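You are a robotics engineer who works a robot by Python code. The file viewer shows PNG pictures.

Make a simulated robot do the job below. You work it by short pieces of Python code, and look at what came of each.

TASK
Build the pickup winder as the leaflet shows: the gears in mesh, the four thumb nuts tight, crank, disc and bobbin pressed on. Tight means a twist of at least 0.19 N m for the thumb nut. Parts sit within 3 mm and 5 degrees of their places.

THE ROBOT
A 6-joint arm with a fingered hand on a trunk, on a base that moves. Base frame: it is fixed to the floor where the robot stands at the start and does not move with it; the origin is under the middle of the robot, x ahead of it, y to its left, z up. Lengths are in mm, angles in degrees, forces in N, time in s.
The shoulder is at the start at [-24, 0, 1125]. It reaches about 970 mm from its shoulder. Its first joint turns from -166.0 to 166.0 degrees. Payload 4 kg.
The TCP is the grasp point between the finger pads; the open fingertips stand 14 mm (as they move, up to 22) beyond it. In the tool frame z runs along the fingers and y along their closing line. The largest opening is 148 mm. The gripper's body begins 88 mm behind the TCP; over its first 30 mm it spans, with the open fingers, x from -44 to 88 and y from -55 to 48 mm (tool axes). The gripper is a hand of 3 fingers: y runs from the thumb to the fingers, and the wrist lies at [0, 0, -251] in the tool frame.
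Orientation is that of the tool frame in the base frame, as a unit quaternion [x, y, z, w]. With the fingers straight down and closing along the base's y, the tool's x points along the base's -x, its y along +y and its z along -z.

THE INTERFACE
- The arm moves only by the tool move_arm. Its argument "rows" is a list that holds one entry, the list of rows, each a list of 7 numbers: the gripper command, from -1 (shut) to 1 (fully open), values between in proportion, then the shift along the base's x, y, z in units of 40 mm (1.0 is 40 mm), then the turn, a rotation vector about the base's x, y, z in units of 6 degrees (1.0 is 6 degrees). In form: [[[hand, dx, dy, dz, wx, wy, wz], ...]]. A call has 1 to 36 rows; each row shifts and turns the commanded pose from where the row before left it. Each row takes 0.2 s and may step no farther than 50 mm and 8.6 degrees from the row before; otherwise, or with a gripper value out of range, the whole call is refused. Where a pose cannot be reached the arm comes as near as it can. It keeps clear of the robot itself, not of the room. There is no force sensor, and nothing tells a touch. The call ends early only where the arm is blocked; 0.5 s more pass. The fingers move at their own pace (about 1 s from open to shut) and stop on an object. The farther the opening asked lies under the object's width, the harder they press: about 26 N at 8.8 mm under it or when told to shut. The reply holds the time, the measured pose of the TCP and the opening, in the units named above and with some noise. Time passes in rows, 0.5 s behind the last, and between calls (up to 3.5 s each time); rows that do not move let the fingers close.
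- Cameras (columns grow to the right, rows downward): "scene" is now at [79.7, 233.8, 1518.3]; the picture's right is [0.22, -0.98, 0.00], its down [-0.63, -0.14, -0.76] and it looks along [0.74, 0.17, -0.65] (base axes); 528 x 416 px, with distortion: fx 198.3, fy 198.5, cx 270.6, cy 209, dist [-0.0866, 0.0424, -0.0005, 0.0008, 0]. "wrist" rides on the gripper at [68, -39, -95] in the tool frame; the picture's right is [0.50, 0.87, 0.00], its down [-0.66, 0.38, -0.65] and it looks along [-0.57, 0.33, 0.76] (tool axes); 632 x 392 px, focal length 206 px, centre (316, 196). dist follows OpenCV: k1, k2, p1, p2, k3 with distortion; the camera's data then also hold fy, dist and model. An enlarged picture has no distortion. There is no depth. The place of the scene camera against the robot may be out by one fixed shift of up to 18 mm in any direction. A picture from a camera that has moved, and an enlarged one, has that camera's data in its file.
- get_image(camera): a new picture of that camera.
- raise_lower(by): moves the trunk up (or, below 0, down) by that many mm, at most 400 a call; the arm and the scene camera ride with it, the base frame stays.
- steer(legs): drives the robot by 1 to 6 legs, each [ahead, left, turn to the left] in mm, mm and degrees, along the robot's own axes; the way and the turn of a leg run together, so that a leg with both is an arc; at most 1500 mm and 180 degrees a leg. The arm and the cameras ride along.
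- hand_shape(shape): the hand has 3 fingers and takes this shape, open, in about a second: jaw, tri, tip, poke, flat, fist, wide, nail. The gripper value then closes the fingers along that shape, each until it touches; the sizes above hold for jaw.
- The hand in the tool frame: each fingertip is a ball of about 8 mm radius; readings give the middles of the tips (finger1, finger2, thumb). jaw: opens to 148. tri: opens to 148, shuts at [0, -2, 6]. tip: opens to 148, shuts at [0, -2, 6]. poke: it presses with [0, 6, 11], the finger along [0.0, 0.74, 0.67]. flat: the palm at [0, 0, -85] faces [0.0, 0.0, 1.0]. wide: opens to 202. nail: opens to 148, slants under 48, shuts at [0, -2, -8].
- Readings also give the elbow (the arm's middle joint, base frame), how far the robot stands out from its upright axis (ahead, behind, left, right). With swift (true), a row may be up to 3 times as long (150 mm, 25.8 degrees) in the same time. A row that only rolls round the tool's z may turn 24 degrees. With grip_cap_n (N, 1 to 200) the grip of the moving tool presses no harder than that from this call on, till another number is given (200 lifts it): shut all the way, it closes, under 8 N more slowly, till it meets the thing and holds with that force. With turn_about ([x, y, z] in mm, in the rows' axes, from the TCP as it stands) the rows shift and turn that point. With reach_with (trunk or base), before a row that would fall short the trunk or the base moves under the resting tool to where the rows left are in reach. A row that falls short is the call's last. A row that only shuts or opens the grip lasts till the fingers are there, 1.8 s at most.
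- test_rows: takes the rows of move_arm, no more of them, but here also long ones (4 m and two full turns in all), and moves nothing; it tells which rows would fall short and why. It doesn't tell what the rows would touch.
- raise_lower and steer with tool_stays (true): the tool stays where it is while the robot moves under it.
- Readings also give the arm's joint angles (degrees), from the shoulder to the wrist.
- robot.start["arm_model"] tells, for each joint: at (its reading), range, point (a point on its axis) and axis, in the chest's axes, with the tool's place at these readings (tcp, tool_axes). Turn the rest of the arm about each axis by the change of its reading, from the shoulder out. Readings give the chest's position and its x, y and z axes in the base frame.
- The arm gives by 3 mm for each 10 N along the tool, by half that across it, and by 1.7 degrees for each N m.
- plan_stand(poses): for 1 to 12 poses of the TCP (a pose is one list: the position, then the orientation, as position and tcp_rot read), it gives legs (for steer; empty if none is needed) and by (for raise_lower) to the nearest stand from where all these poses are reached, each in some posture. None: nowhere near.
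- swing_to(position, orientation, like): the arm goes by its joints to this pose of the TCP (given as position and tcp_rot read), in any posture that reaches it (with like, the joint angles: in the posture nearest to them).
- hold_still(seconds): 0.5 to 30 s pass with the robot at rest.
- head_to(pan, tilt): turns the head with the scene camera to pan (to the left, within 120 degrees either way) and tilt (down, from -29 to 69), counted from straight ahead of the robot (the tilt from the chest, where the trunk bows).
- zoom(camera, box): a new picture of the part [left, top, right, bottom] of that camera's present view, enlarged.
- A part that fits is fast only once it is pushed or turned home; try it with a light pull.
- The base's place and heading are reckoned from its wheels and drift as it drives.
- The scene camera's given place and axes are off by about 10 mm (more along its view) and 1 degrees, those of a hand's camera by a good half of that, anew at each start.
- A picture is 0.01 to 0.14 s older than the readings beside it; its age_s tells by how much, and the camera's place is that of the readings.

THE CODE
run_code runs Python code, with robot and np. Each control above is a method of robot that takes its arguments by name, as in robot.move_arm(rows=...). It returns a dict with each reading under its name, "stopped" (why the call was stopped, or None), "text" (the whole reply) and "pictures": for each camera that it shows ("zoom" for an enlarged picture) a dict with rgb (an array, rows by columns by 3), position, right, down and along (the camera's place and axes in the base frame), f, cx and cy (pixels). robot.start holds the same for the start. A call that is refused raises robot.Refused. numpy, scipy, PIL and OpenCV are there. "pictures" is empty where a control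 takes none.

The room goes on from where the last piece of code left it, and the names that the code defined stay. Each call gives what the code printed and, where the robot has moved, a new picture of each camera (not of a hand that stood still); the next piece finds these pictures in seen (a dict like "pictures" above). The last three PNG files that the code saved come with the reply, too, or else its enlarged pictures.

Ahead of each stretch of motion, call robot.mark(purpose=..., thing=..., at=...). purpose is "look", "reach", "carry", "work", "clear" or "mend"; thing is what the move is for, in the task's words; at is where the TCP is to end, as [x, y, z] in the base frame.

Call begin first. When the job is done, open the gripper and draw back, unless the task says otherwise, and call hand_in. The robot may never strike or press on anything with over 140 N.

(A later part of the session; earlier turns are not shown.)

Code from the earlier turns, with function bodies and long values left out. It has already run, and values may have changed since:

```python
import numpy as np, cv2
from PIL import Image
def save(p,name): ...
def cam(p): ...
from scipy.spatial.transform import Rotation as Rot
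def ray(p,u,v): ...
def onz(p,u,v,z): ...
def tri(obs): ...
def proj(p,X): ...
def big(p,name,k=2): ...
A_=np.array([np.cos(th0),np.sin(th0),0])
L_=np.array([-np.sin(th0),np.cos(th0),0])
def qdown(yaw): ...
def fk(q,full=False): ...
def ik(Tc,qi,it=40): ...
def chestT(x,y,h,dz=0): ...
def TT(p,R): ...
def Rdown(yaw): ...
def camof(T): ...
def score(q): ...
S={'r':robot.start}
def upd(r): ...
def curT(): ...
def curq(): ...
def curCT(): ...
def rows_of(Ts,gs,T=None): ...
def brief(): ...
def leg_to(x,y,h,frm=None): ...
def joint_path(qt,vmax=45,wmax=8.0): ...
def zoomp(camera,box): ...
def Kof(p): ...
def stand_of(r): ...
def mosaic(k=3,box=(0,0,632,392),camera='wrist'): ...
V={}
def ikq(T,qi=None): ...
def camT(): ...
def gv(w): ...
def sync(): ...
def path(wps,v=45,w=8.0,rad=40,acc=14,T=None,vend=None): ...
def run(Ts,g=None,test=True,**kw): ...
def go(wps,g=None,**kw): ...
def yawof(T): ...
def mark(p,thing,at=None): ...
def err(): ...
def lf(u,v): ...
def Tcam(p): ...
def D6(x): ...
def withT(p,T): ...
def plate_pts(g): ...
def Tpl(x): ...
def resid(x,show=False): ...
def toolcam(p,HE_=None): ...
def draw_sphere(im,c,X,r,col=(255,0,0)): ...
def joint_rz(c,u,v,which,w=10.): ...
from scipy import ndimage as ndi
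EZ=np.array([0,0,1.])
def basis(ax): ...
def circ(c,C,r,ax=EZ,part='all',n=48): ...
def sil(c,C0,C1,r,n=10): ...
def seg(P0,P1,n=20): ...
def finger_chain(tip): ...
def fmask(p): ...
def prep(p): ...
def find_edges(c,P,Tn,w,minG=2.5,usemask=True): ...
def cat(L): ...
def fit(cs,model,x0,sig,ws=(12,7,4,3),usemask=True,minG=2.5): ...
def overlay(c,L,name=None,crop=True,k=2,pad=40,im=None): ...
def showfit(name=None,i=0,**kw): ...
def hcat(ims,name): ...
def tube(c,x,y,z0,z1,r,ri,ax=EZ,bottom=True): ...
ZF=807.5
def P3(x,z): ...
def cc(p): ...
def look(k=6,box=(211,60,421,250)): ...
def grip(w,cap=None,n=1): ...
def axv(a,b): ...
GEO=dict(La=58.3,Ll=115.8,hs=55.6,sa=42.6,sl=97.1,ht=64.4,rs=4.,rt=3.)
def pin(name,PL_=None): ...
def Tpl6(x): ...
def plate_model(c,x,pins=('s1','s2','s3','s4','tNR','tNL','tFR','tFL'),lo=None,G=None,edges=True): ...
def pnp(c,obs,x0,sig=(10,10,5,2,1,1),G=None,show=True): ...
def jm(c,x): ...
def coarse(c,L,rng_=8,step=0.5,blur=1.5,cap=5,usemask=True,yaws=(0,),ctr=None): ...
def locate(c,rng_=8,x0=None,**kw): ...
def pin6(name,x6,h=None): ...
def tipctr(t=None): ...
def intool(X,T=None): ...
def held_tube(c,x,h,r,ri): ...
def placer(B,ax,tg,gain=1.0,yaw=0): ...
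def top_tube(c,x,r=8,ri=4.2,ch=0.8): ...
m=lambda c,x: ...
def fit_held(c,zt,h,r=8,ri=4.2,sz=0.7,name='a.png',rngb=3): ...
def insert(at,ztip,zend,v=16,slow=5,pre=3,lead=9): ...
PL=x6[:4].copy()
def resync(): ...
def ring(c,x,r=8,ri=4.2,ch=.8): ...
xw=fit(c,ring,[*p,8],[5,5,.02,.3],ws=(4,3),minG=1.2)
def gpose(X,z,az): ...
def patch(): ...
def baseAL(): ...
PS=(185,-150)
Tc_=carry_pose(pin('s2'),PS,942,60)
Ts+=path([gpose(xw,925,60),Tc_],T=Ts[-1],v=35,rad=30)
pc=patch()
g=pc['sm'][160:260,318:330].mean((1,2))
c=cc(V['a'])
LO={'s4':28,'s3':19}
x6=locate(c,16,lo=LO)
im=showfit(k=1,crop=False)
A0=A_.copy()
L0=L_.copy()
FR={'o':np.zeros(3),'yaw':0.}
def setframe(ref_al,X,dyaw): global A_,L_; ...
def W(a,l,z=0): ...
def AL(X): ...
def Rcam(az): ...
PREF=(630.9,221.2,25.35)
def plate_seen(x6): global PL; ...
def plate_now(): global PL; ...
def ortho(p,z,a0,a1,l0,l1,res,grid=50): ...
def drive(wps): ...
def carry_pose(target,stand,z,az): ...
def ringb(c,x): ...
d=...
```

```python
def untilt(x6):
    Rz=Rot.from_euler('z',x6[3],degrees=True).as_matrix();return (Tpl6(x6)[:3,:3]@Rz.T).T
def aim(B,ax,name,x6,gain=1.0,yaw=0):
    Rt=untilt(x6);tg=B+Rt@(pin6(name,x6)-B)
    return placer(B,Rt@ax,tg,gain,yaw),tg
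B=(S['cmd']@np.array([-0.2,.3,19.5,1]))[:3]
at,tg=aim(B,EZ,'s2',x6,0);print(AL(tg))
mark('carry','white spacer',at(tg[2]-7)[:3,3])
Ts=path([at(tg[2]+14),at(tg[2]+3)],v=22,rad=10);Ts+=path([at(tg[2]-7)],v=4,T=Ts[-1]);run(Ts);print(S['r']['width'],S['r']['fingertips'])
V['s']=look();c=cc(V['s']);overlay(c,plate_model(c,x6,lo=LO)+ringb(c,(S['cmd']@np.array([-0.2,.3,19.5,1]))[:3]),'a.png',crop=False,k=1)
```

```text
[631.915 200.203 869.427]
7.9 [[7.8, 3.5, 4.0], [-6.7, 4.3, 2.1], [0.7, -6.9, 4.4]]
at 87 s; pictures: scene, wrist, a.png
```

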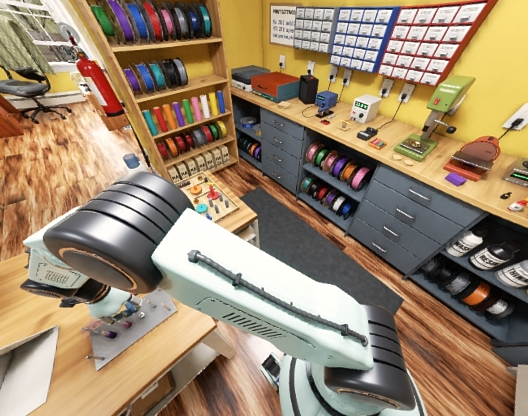

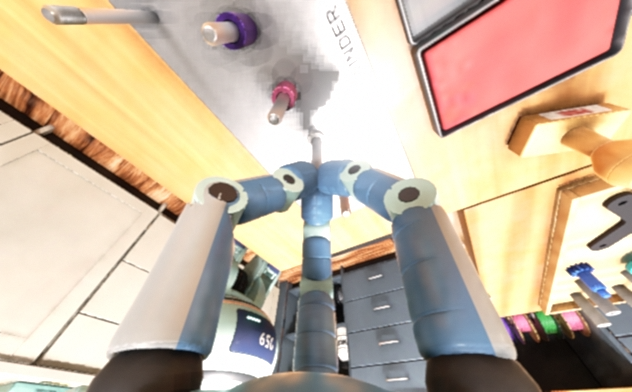

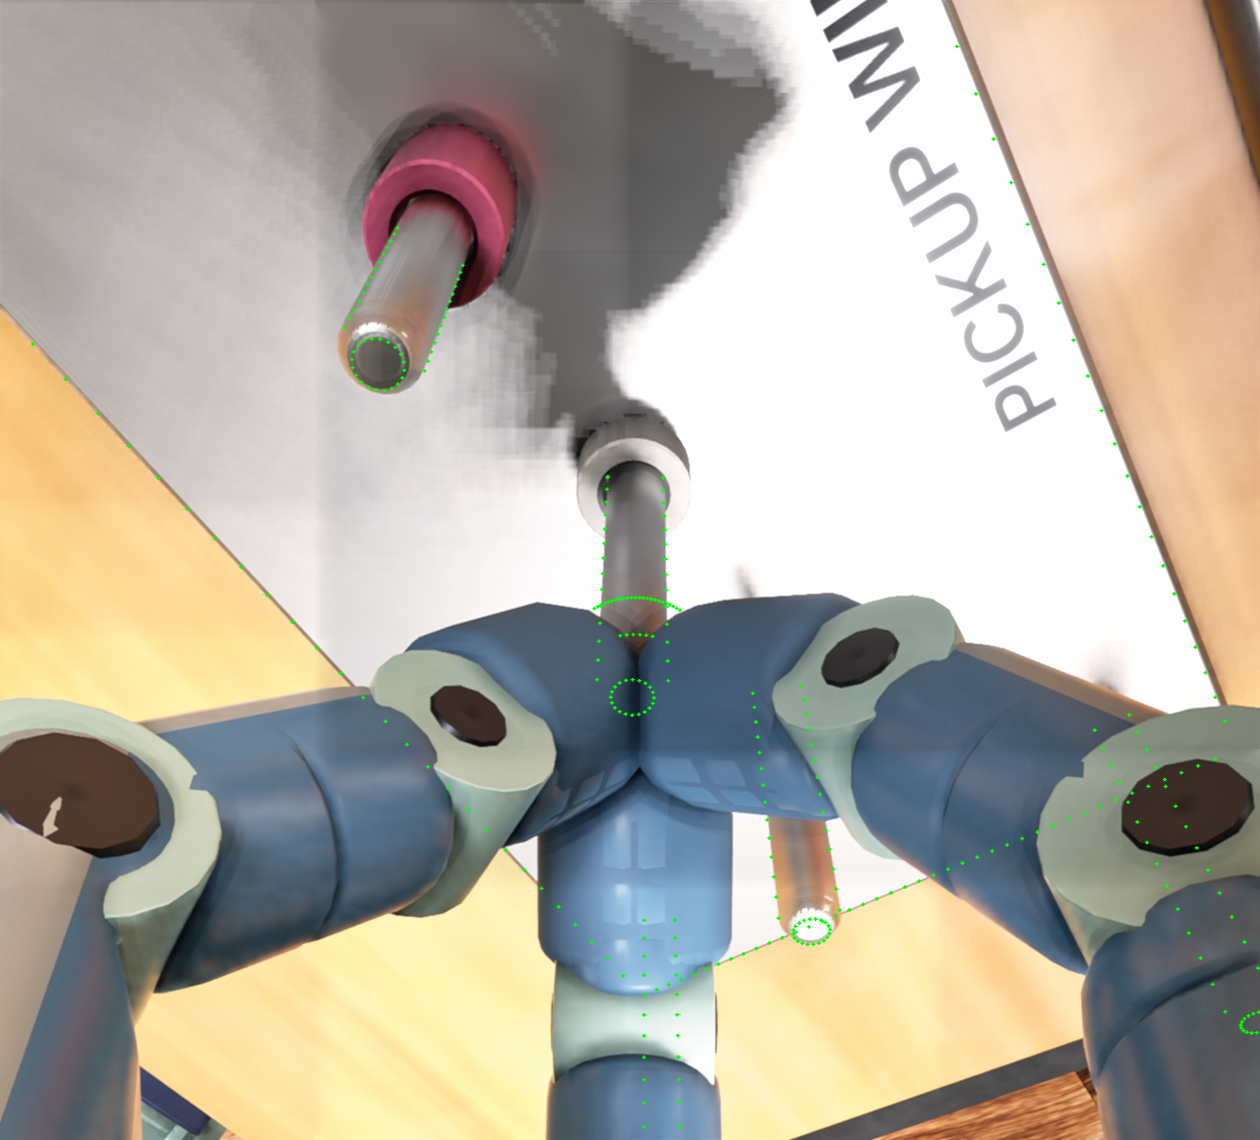

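```python
LO['s2']=10
p0=S['cmd'][:3,3]
mark('clear','white spacer',P3(p0,935))
Ts=path([TT(P3(p0,935),Rcam(60))],v=14);run(Ts,[gv(w) for w in np.linspace(8,24,len(Ts))])
mark('reach','white spacer',W(1113,-12,822))
drive([(160,-600),(1010,-672)])
go([TT(W(1113,-12,925),Rcam(90)),TT(W(1113,-12,862),Rcam(90))],rad=40);err();print(S['r']['fingertips'])
V['h']=look();V['t5']=look(3,(0,0,632,392));save(V['h'],'a.png')
Image.fromarray(ortho(cc(V['t5']),812,900,1220,-300,60,0.4,50)).save('b.png')
```

```text
base [1007.9 -652.3] -0.1 tcp [1443.6 -289.1  935. ] t 97.0
cam-cmd [-0.58 -1.59 -0.92] [-0.23  0.01 -0.08] read-cmd [ 0.2 -1.3  1.2] w 25.1 q [-78.4  59.2  63.4  -8.9  56.5 113.5] t 100.1
[[16.7, 10.4, 6.1], [-18.2, 9.9, 7.0], [-0.1, -19.6, 6.5]]
at 100 s; pictures: scene, wrist, a.png, b.png
```

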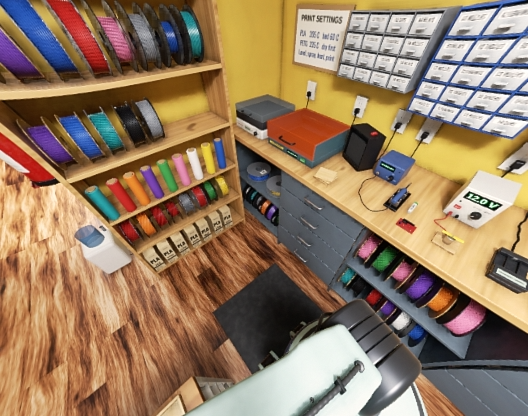

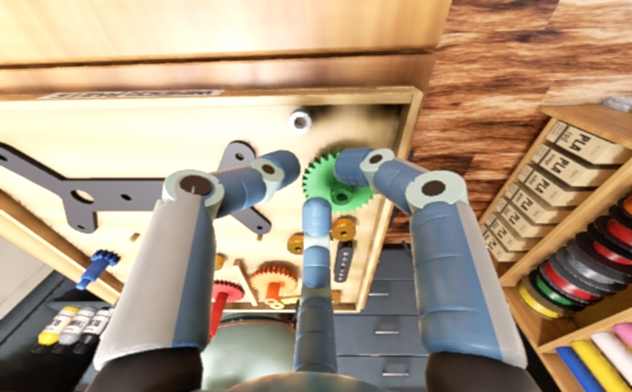

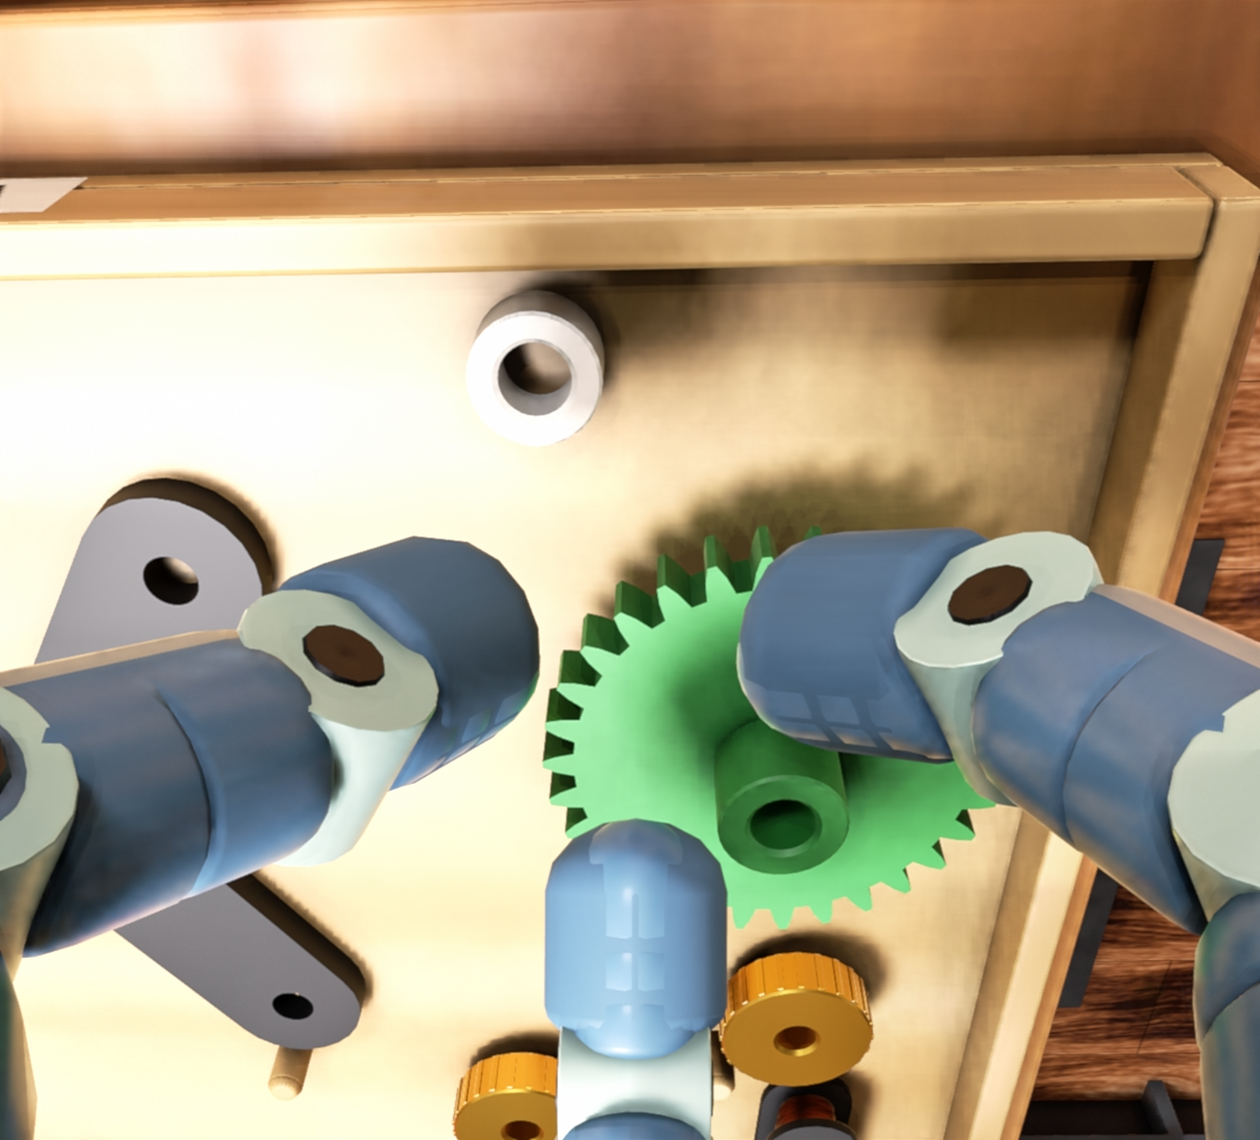

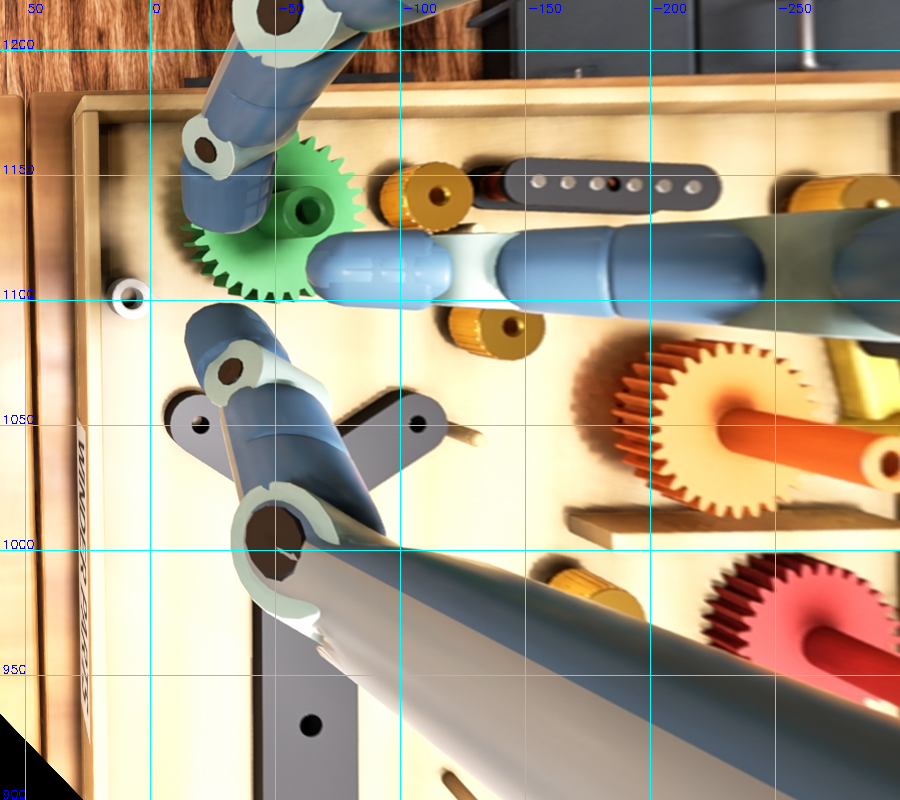

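```python
c=cc(V['h']);p=onz(c,535,377,815.5)
def ring(c,x,r=8,ri=4.2,ch=.8):
    C1=np.array(x[:3]);C0=C1-EZ*x[3]
    return [circ(c,C1-EZ*ch,ri,EZ,(110,250)),circ(c,C1-EZ*0.4,r,EZ,(95,265),48),sil(c,C0+EZ,C1-EZ,r,6),circ(c,C0+EZ*.3,r,EZ,(-70,70))]
xw=fit(c,ring,[*p,8],[5,5,.02,.3],ws=(5,4,3),minG=1.2);print(AL(xw[:3]),xw[3],S['q']);i1=showfit(k=3)
print('rim',[AL(onz(c,u,v,819.5)).round(1) for u,v in [(0,280),(535,271),(1195,258)]])
print('far floor edge',[AL(onz(c,u,v,ZF)).round(1) for u,v in [(1145,270),(1100,520),(950,1130)]],'top',[AL(onz(c,u,v,819.5)).round(1) for u,v in [(1200,258),(1150,480),(985,1130)]])
def gear_outline(C,ph,N,ax=EZ,m=2.,n=3,sel=None):
    u,v,ax=basis(ax);rp=m*N/2;P=[];Tn=[];rb=rp*np.cos(np.radians(20));inv=lambda r:(lambda a:np.tan(a)-a)(np.arccos(min(1,rb/r)))
    half=lambda r:np.pi/2/N-GEO.get('bl',0.15)/rp+inv(rp)-inv(r)
    for k in range(N):
        a=np.radians(ph)+2*np.pi*k/N;f=lambda r,t:C+r*(np.cos(t)*u+np.sin(t)*v)
        for sg in(-1,1):
            for r in np.linspace(rp-.6*m,rp+.75*m,n):
                p0=f(r,a+sg*half(r));p1=f(r+.05,a+sg*half(r+.05));P.append(p0);Tn.append((p1-p0)/np.linalg.norm(p1-p0))
        P.append(f(rp+m,a));Tn.append(-np.sin(a)*u+np.cos(a)*v)
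    return np.array(P),np.array(Tn)
def gear_model(c,x,hh,rh=8,N=30):
    C=np.array(x[:3]);Hh=C+EZ*hh
    return [gear_outline(C,x[3],N),circ(c,Hh-EZ*.4,rh,EZ,(95,265)),circ(c,Hh-EZ*.8,4.2,EZ,(110,250)),sil(c,C+EZ,Hh-EZ,rh,8)]
best=None
for ph in np.arange(0,12,1.5):
    C=W(1133,-45,824.5);s,d,_=coarse(c,[gear_outline(C,ph,30)],5,.4,blur=1)
    if best is None or s>best[0]:best=(s,C+d,ph)
xg=fit(c,lambda c,x:[gear_outline(np.array(x[:3]),x[3],30)],[*best[1],best[2]],[3,3,3,3],ws=(6,4,3));print(AL(xg[:3]),xg[3],S['q'],S['sd'])
for z in (836,838,840,842):print(z,AL(onz(c,783,823,z)))
hcat([i1,showfit(k=2)],'a.png')
```

```text
[1100.985    8.143  815.499] 8.158464122261552 n=84 in=0.88 med=0.27
rim [array([1044.1,   21.1,  819.5]), array([1102.2,   21.9,  819.5]), array([1172.2,   23. ,  819.5])]
far floor edge [array([1171.8,   18.2,  807.5]), array([1174.2,  -13.4,  807.5]), array([1176.3, -149.3,  807.5])] top [array([1172.7,   23. ,  819.5]), array([1174.1,   -2. ,  819.5]), array([1177.9, -132.2,  819.5])]
[1132.009  -41.36   824.633] 2.1821713923809423 n=97 in=0.93 med=0.26 [0.084 0.144 0.216 0.053]
836 [1132.187  -41.988  836.   ]
838 [1131.901  -40.253  838.   ]
840 [1131.616  -38.519  840.   ]
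842 [1131.33   -36.784  842.   ]
at 100 s; pictures: a.png
```

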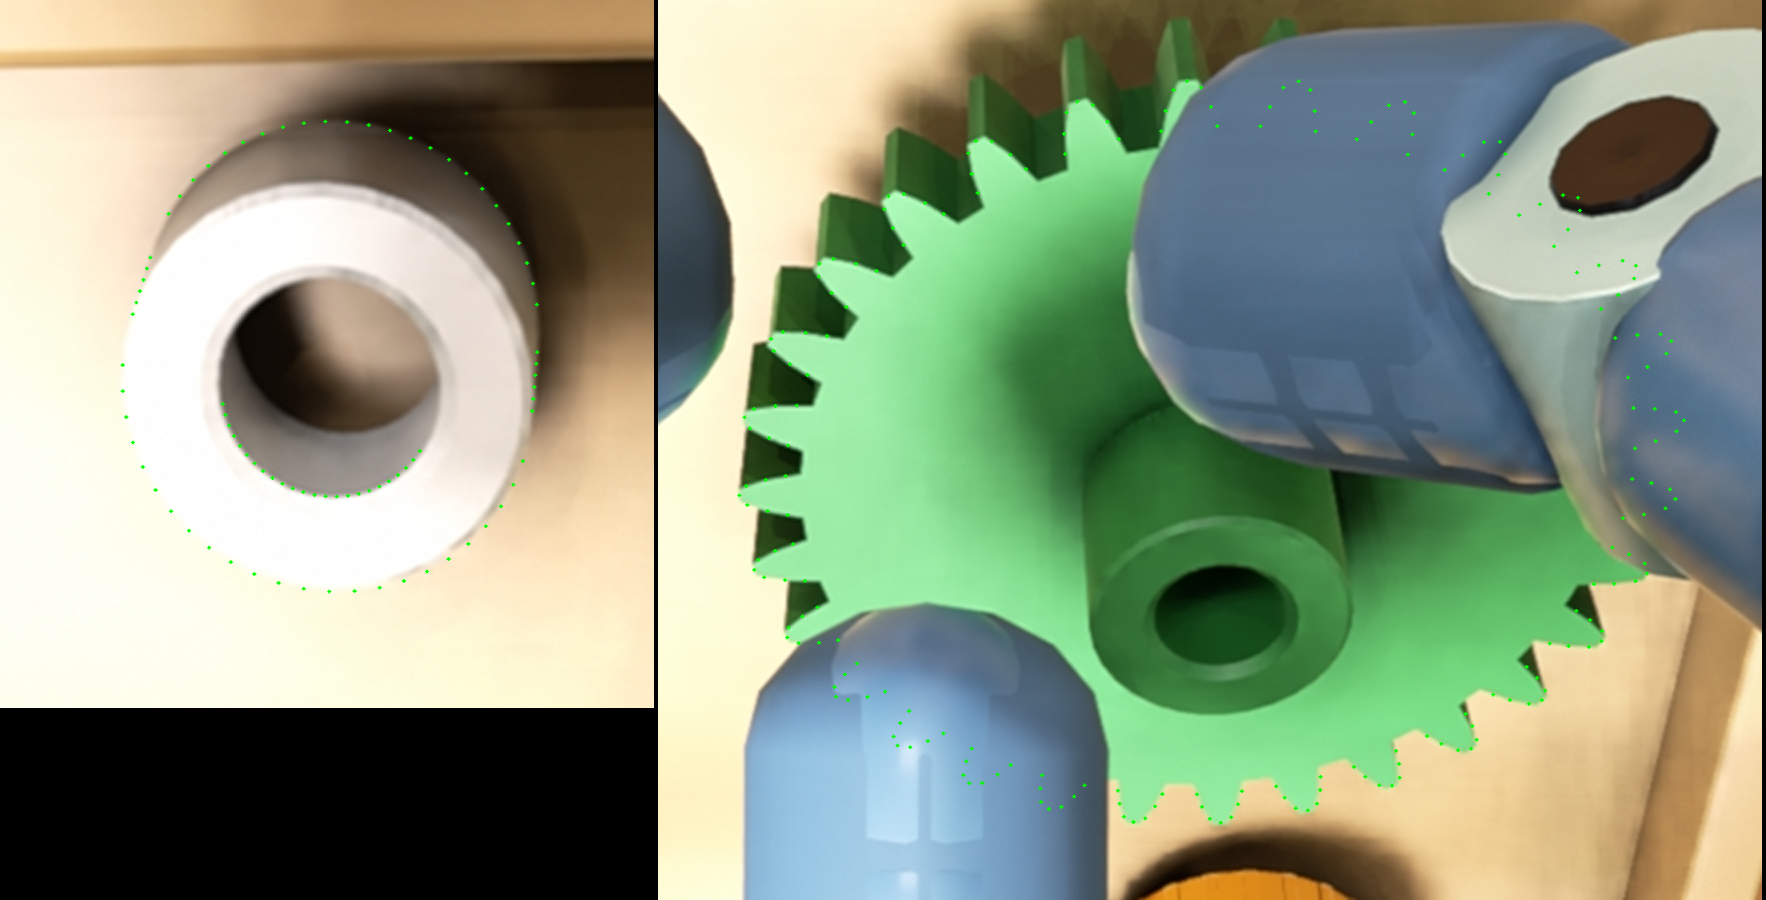

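```python
def azv(az): return np.cos(np.radians(az))*A_+np.sin(np.radians(az))*L_
def pinpos(p):
    # centres of the two dark finger-joint caps, mosaic px: shows the fingers giving
    out=[];g=p['sm'].mean(2);c=toolcam(p)
    for tip,sg in((p['tips'][2],1),(p['tips'][0],-1)):
        ch=finger_chain(tip);X=ch[1][0];e=X*[1,1,0];e=e/np.linalg.norm(e);n=np.cross(EZ,e);n*=np.sign(n@c['position']);u,v=proj(c,X+10*n)[0].astype(int)
        sub=g[max(v-70,0):v+70,max(u-70,0):u+70];ring_=cv2.blur(sub,(91,71))-cv2.blur(sub,(41,31));j,i=np.unravel_index(ring_.argmax(),ring_.shape)
        th=(sub[j,i]+np.percentile(sub,85))/2-15;lab,_=ndi.label(sub<th);yy,xx=np.nonzero(lab==lab[j,i]);out+=[xx.mean()+max(u-70,0),yy.mean()+max(v-70,0)]
    return np.round(out,1)
print(pinpos(V['h']))
Hc=P3(xw,0)+9.0*azv(255)
mark('reach','white spacer',P3(Hc,820))
Ts=path([TT(P3(Hc,842),Rcam(75)),TT(P3(Hc,821.0),Rcam(75))],v=13,rad=6);run(Ts,gv(23))
V['g']=look();print(pinpos(V['g']),S['r']['fingertips']);err();c=cc(V['g'])
xq=fit(c,ring,xw,[3,3,.02,.02],ws=(10,5,3),minG=1.2);print(AL(xq[:3]),S['q']);showfit('a.png',crop=False,k=1)
```

```text
[261.6 559.4 989.  594.7]
[353.  659.9 971.5 602.4] [[16.1, 10.5, 6.4], [-17.0, 10.3, 5.8], [0.3, -17.6, 4.3]]
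cam-cmd [ 0.13 -0.13  0.7 ] [ 0.16 -0.07  0.04] read-cmd [ 0.5 -0.3  0.6] w 22.4 q [-79.4  64.5  59.9  -9.3  54.5 129.8] t 101.6
[1101.089    8.431  815.498] n=69 in=0.59 med=0.53
at 102 s; pictures: scene, wrist, a.png
```

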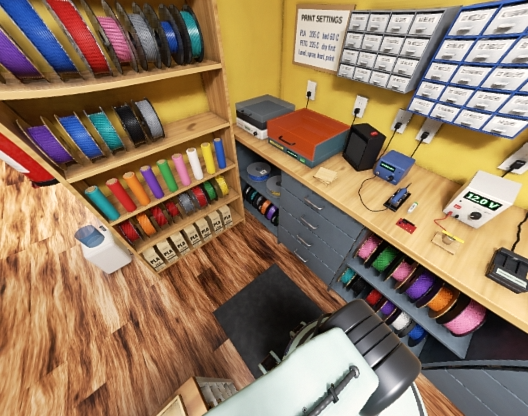

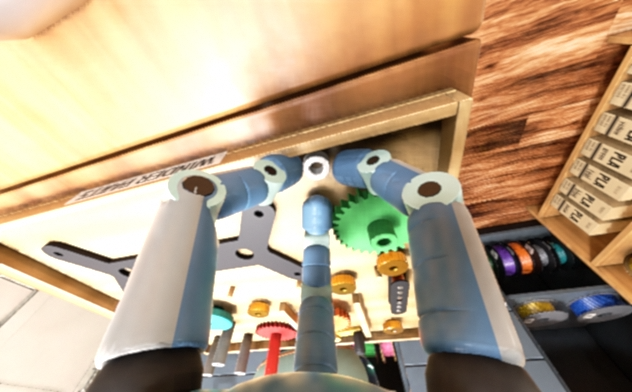

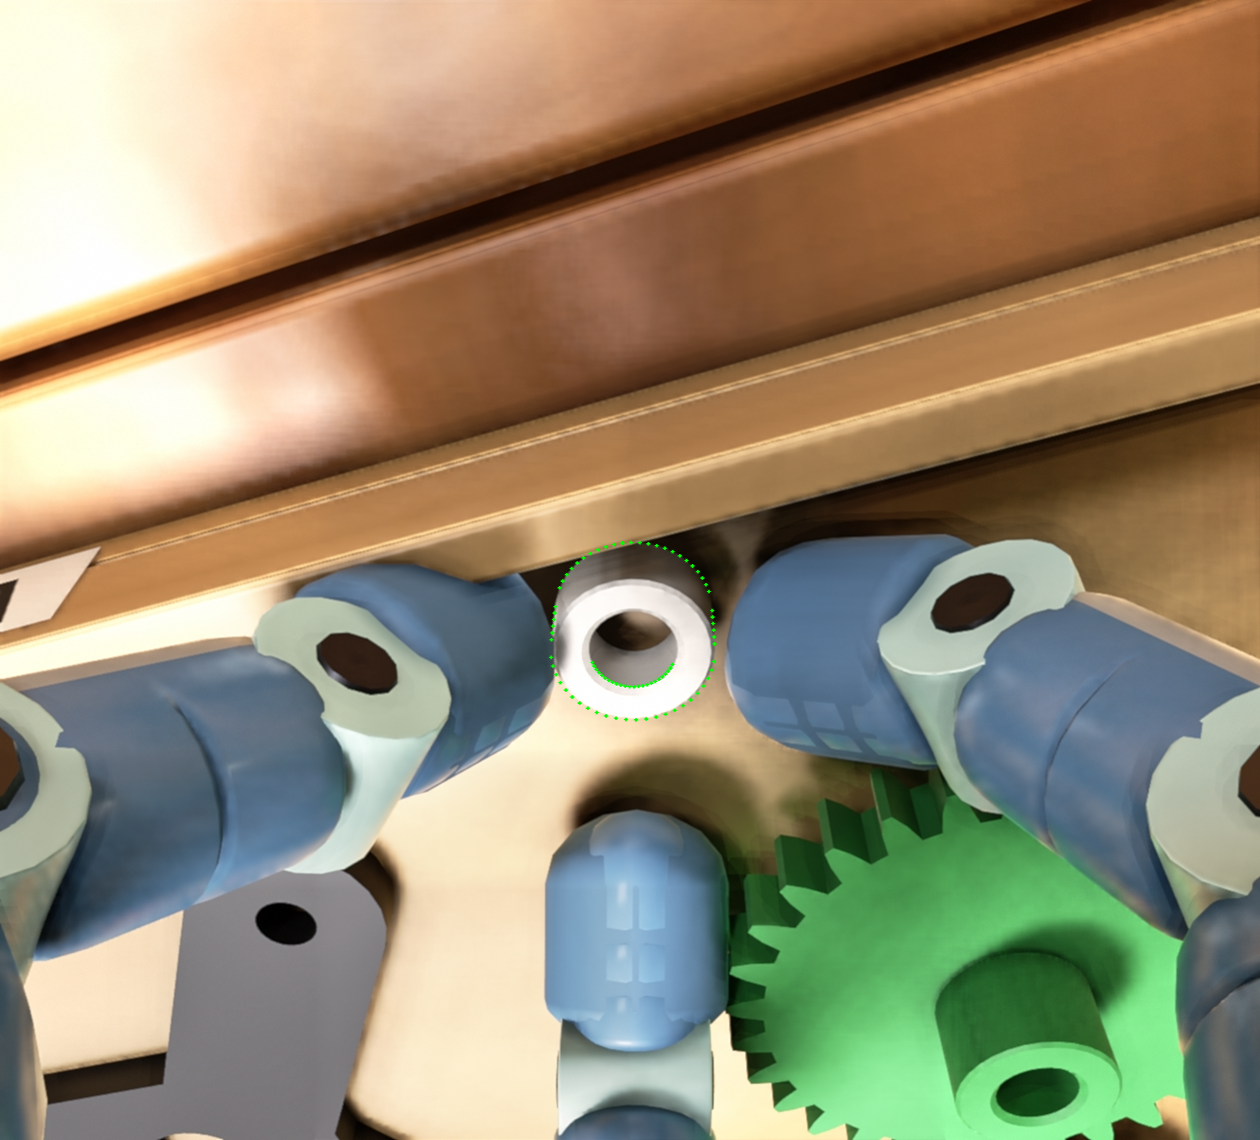

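```python
dd=-15*A_-9.5*L_
mark('work','white spacer: slide it off the rim',P3(Hc+dd,819.5))
Ts=[TT(P3(Hc+azv(255)*d,z),Rcam(75)) for d,z in ((0,820.2),(0,819.5),(-.3,819.5),(-.5,819.5),(-.5,819.5))];gs=[gv(w) for w in (20,16,13,13,13)]
T2=path([TT(P3(Hc+dd,819.5),Rcam(75))],v=5,T=Ts[-1])
run(Ts+T2,gs+[gv(13)]*len(T2),grip_cap_n=4);print(S['r']['width'],S['r']['fingertips']);err()
V['g']=look();save(V['g'],'a.png')
```

```text
17.9 [[12.6, 7.9, 5.3], [-9.2, 6.1, 3.6], [-0.1, -14.6, 4.4]]
cam-cmd [-0.92 -0.4  -0.15] [ 0.21 -0.13  0.02] read-cmd [-0.5  0.5  1. ] w 17.9 q [-80.5  62.7  64.3  -9.7  51.9 131.6] t 103.8
at 104 s; pictures: scene, wrist, a.png
```

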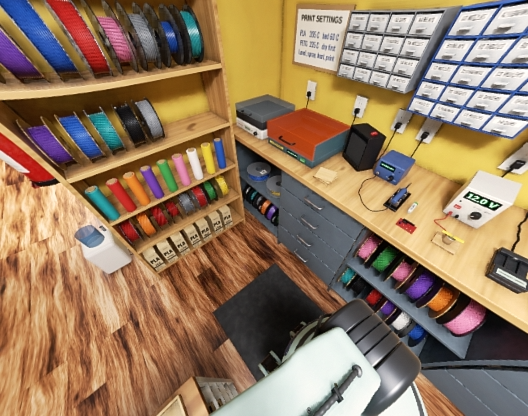

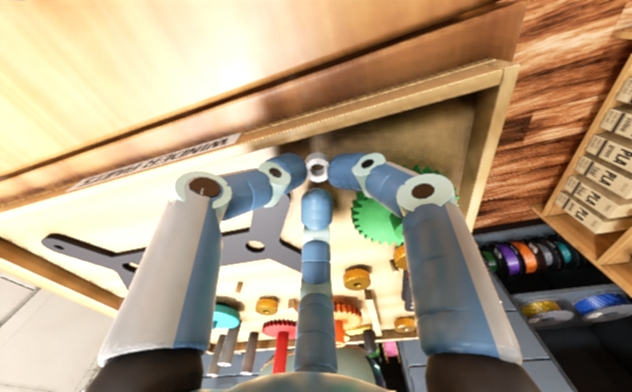

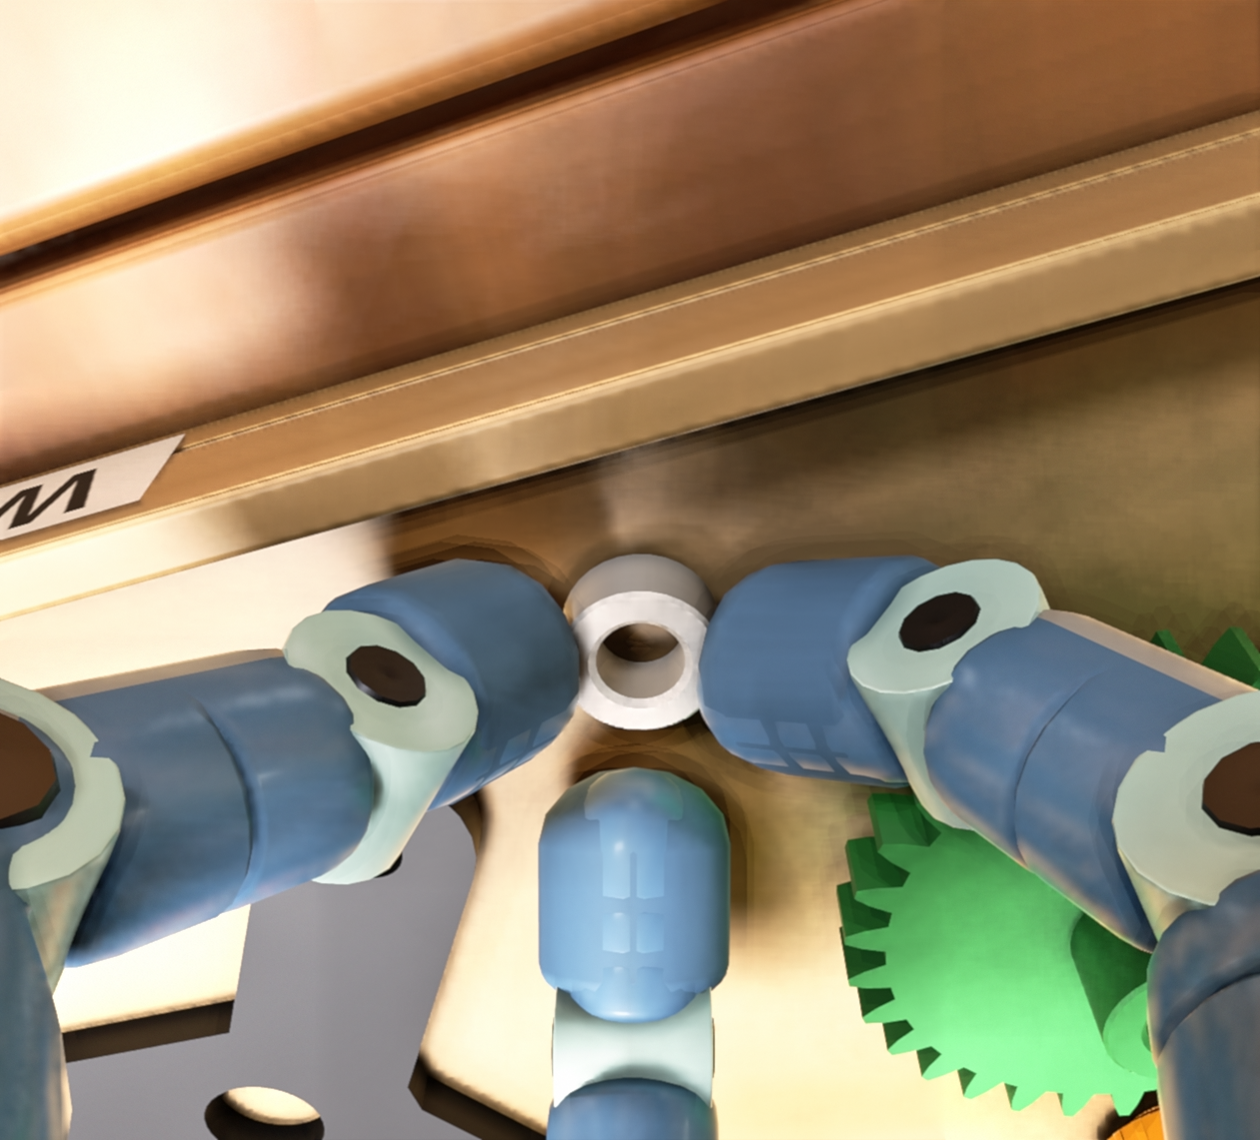

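```python
c=cc(V['g']);p=onz(c,640,660,815.5)
xq=fit(c,ring,[*p,8.1],[3,3,.02,.02],ws=(6,4,3),minG=1.2,usemask=False);print(AL(xq[:3]),S['q'])
Tg=TT(P3(xq,818.3),Rcam(75))
mark('reach','white spacer',Tg[:3,3])
T0c=S['cmd'].copy();T2=path([Tg],v=4)
run([T0c,T0c]+T2,[gv(20),gv(24)]+[gv(24)]*len(T2));print(S['r']['width'],S['r']['fingertips']);err()
V['g']=look();c=cc(V['g']);xq2=fit(c,ring,xq,[3,3,.02,.02],ws=(10,6,3),minG=1.2,usemask=False);print(AL(xq2[:3]),intool(xq2[:3]),S['q'])
i0=V['g']['rgb'][450:1000,330:950]
run([Tg]*6,[gv(w) for w in (20,16,13,12,12,12)],grip_cap_n=5,test=False);print(S['r']['width'],S['r']['fingertips'])
V['g2']=look();hcat([i0,V['g2']['rgb'][450:1000,330:950]],'a.png')
```

```text
[1086.716   -1.653  815.497] n=68 in=0.74 med=0.36
24.4 [[15.2, 10.4, 5.3], [-13.0, 7.4, 4.2], [0.1, -18.2, 4.7]]
cam-cmd [ 0.29 -0.55  0.42] [ 0.16 -0.11  0.16] read-cmd [ 1.1 -0.3  1.8] w 24.4 q [-80.3  64.3  60.9  -9.5  53.7 130.9] t 105.5
[1086.781   -0.405  815.497] [ 0.928 -0.836  2.803] n=74 in=0.36 med=1.33
18.3 [[11.1, 7.2, 3.6], [-11.4, 6.1, 4.5], [0.6, -14.3, 4.6]]
at 107 s; pictures: scene, wrist, a.png
```

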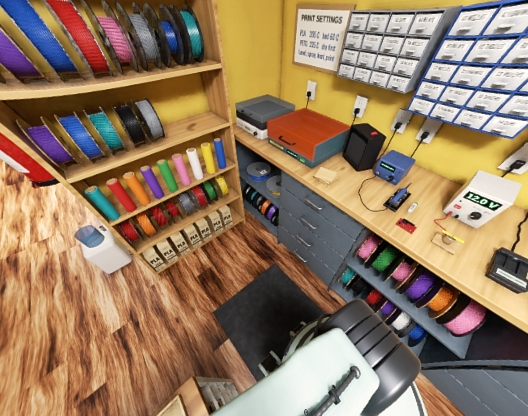

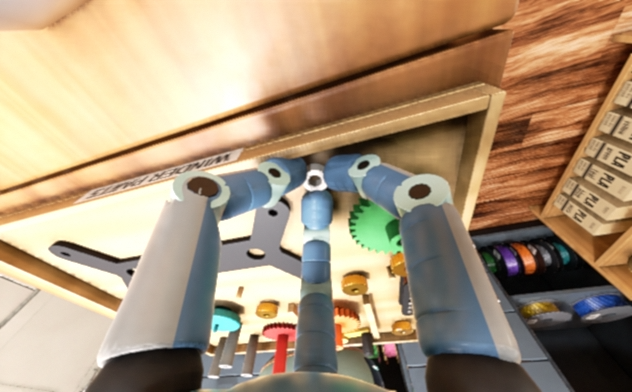

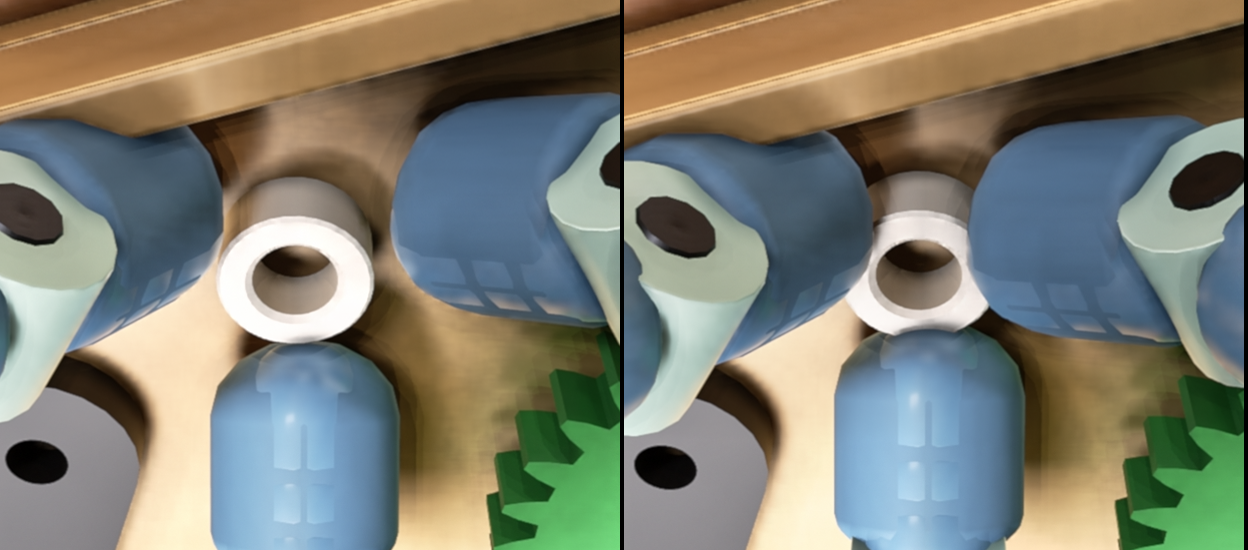

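```python
mark('carry','white spacer',P3(pin('s1'),830))
go([TT(P3(xq,836),Rcam(75))],v=5);print(S['r']['width'],S['r']['fingertips'])
V['g']=look(6,(263,130,368,230));save(V['g'],'a.png')
```

```text
18.4 [[11.9, 7.0, 3.6], [-11.1, 6.3, 3.9], [0.6, -14.3, 4.6]]
at 108 s; pictures: scene, wrist, a.png
```

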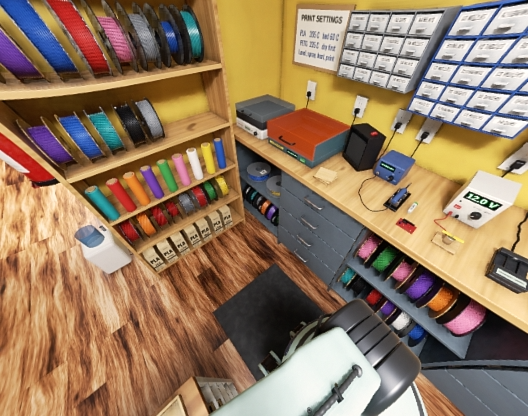

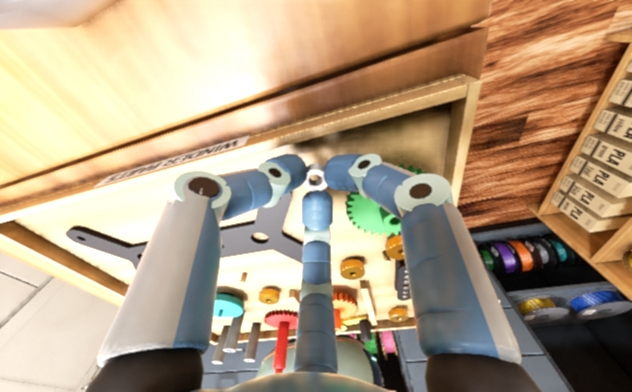

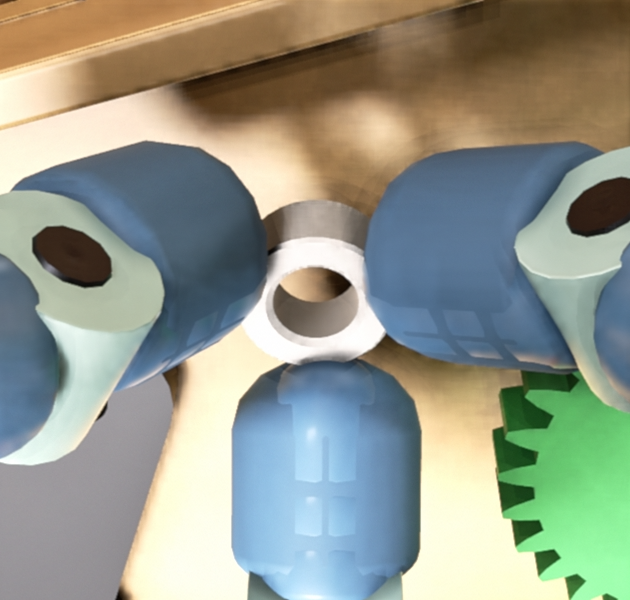

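```python
Tc_=carry_pose(pin('s1'),PS,935,90)
go([TT(P3(xq,930),Rcam(75)),Tc_],v=38,rad=45)
drive([(160,-600),PS]);print(S['r']['width'],S['r']['fingertips'])
def locate2(c,rng_=30,**kw):
    x0=np.r_[PL,0,0];m=lambda c,x:plate_model(c,x,**kw)
    s,d,yw=coarse(c,m(c,x0),rng_,1.5,5,yaws=np.arange(-3,3.1,.75),ctr=x0[:3],cap=3);x0[:3]+=d;x0[3]+=yw
    return locate(c,3,x0,**kw)
V['a']=look(6,(140,0,500,250));c=cc(V['a'])
x6=locate2(c,lo=LO);plate_seen(x6)
im=showfit(k=1,crop=False);Image.fromarray(im[0:1300,200:1900]).save('b.png')
B,ax=fit_held(c,3.3,8.1)
```

```text
base [ 195.4 -151.1] 0.7 tcp [635.8 162.5 935. ] t 120.4
12.7 [[12.0, 6.7, 4.4], [-12.0, 7.1, 6.3], [0.6, -14.1, 5.9]]
plate [611.95 228.58 813.58] [28.5  -0.3   0.15] n=188 in=0.89 med=0.42
top [1.03 2.42 3.3 ] bot [ 3.88 -1.29  9.91] tilt [ 30.8 -26.4] n=32 in=0.78 med=0.37 tips [-0.1 -0.2  5.5]
at 120 s; pictures: scene, wrist, b.png, a.png
```

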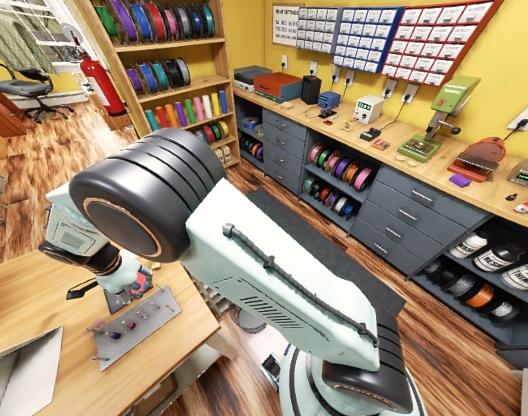

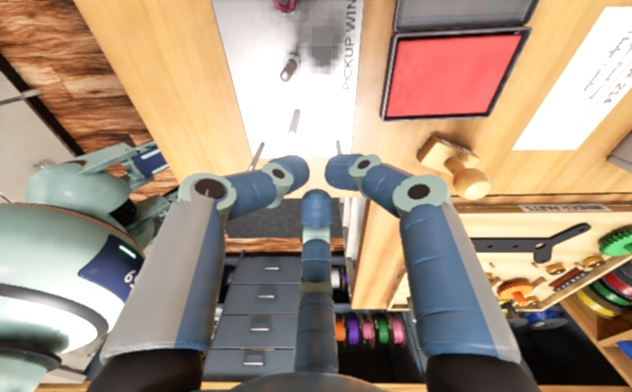

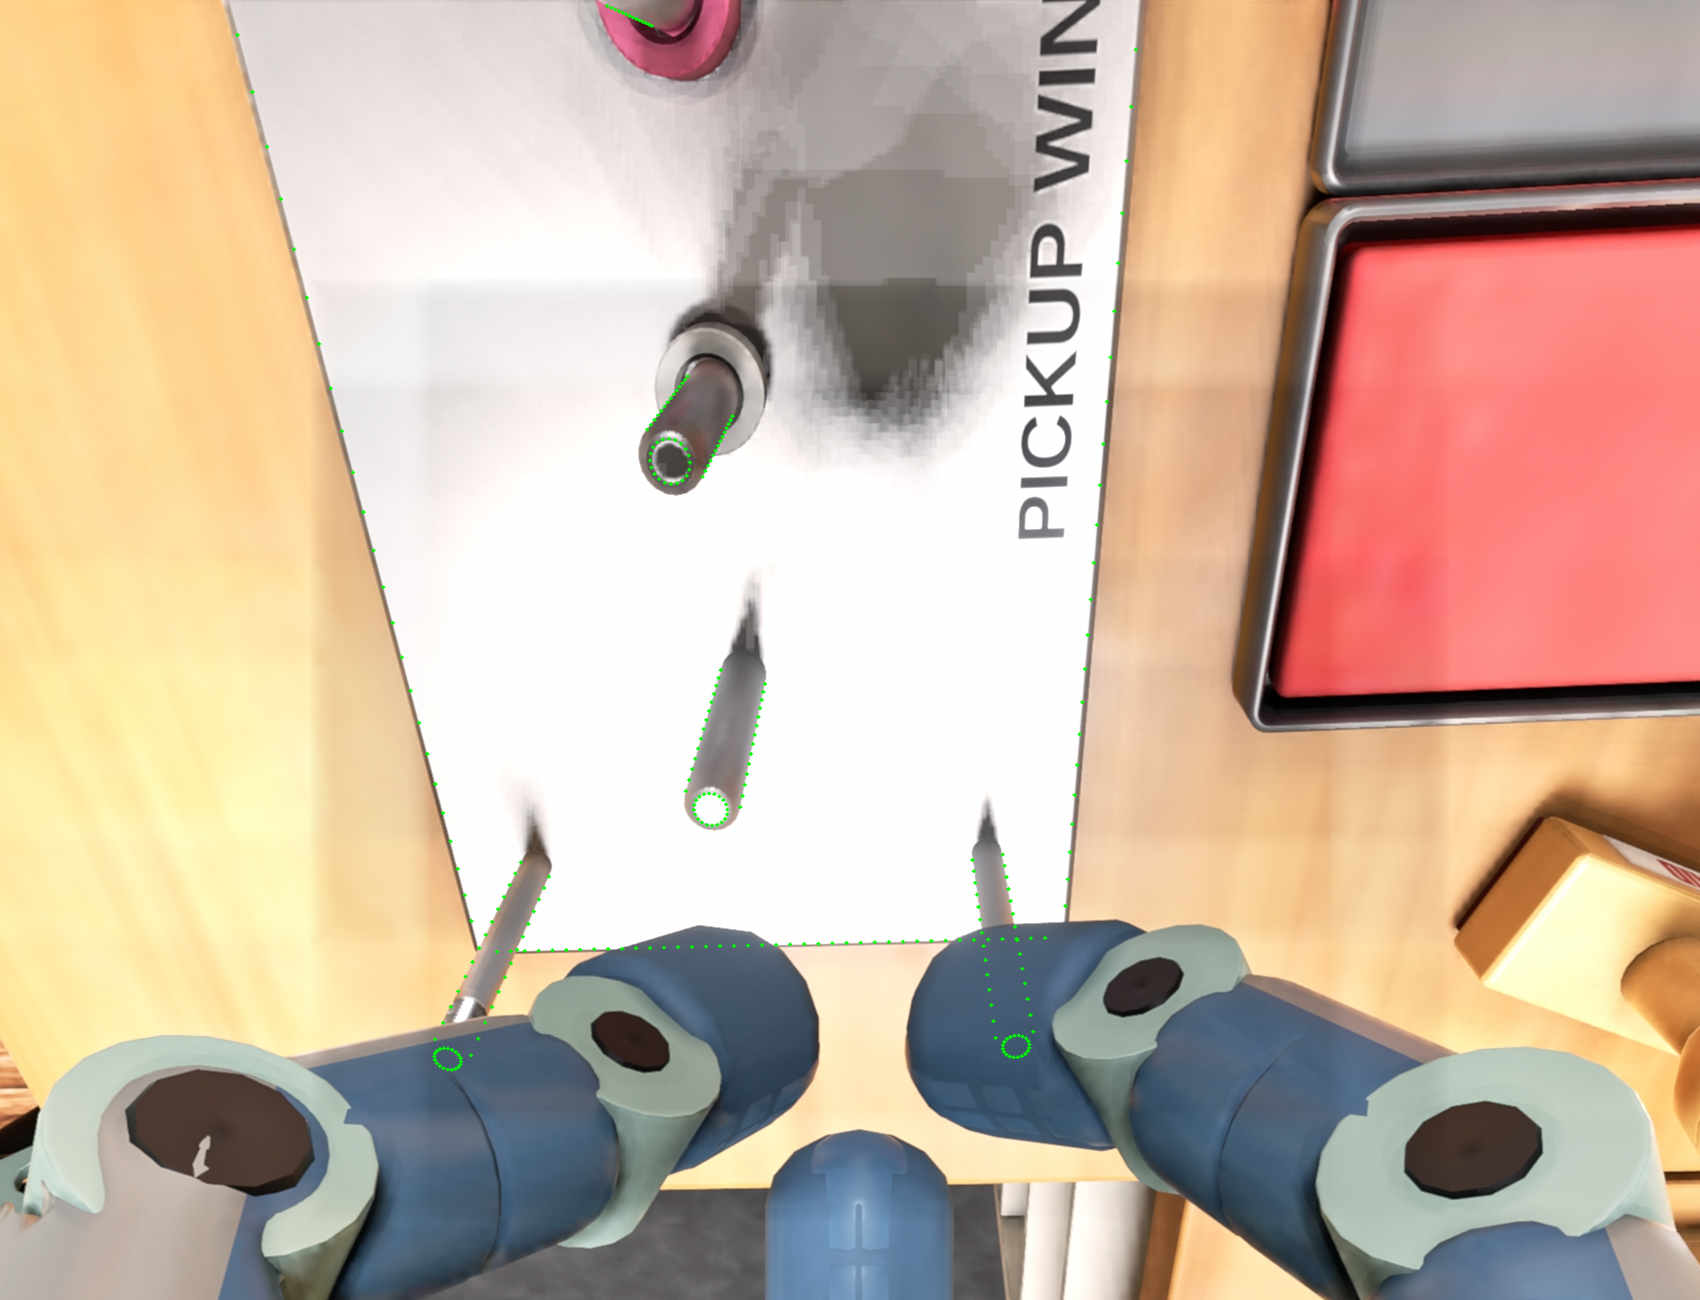

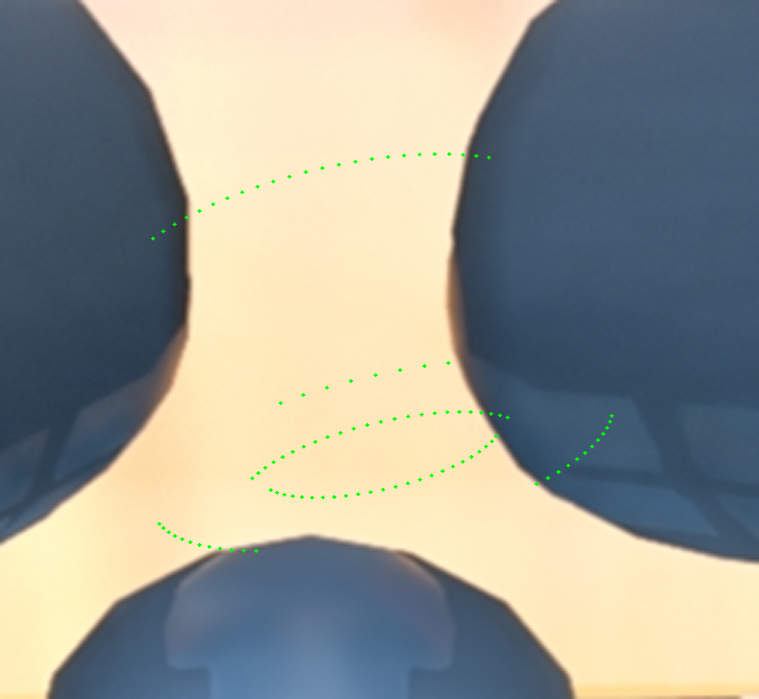

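```python
Ms=mosaic(5,(120,150,420,416),'scene');save(Ms,'a.png')
Mw=look(6,(330,190,632,392));save(Mw,'b.png')
```

```text
at 120 s; pictures: a.png, b.png
```

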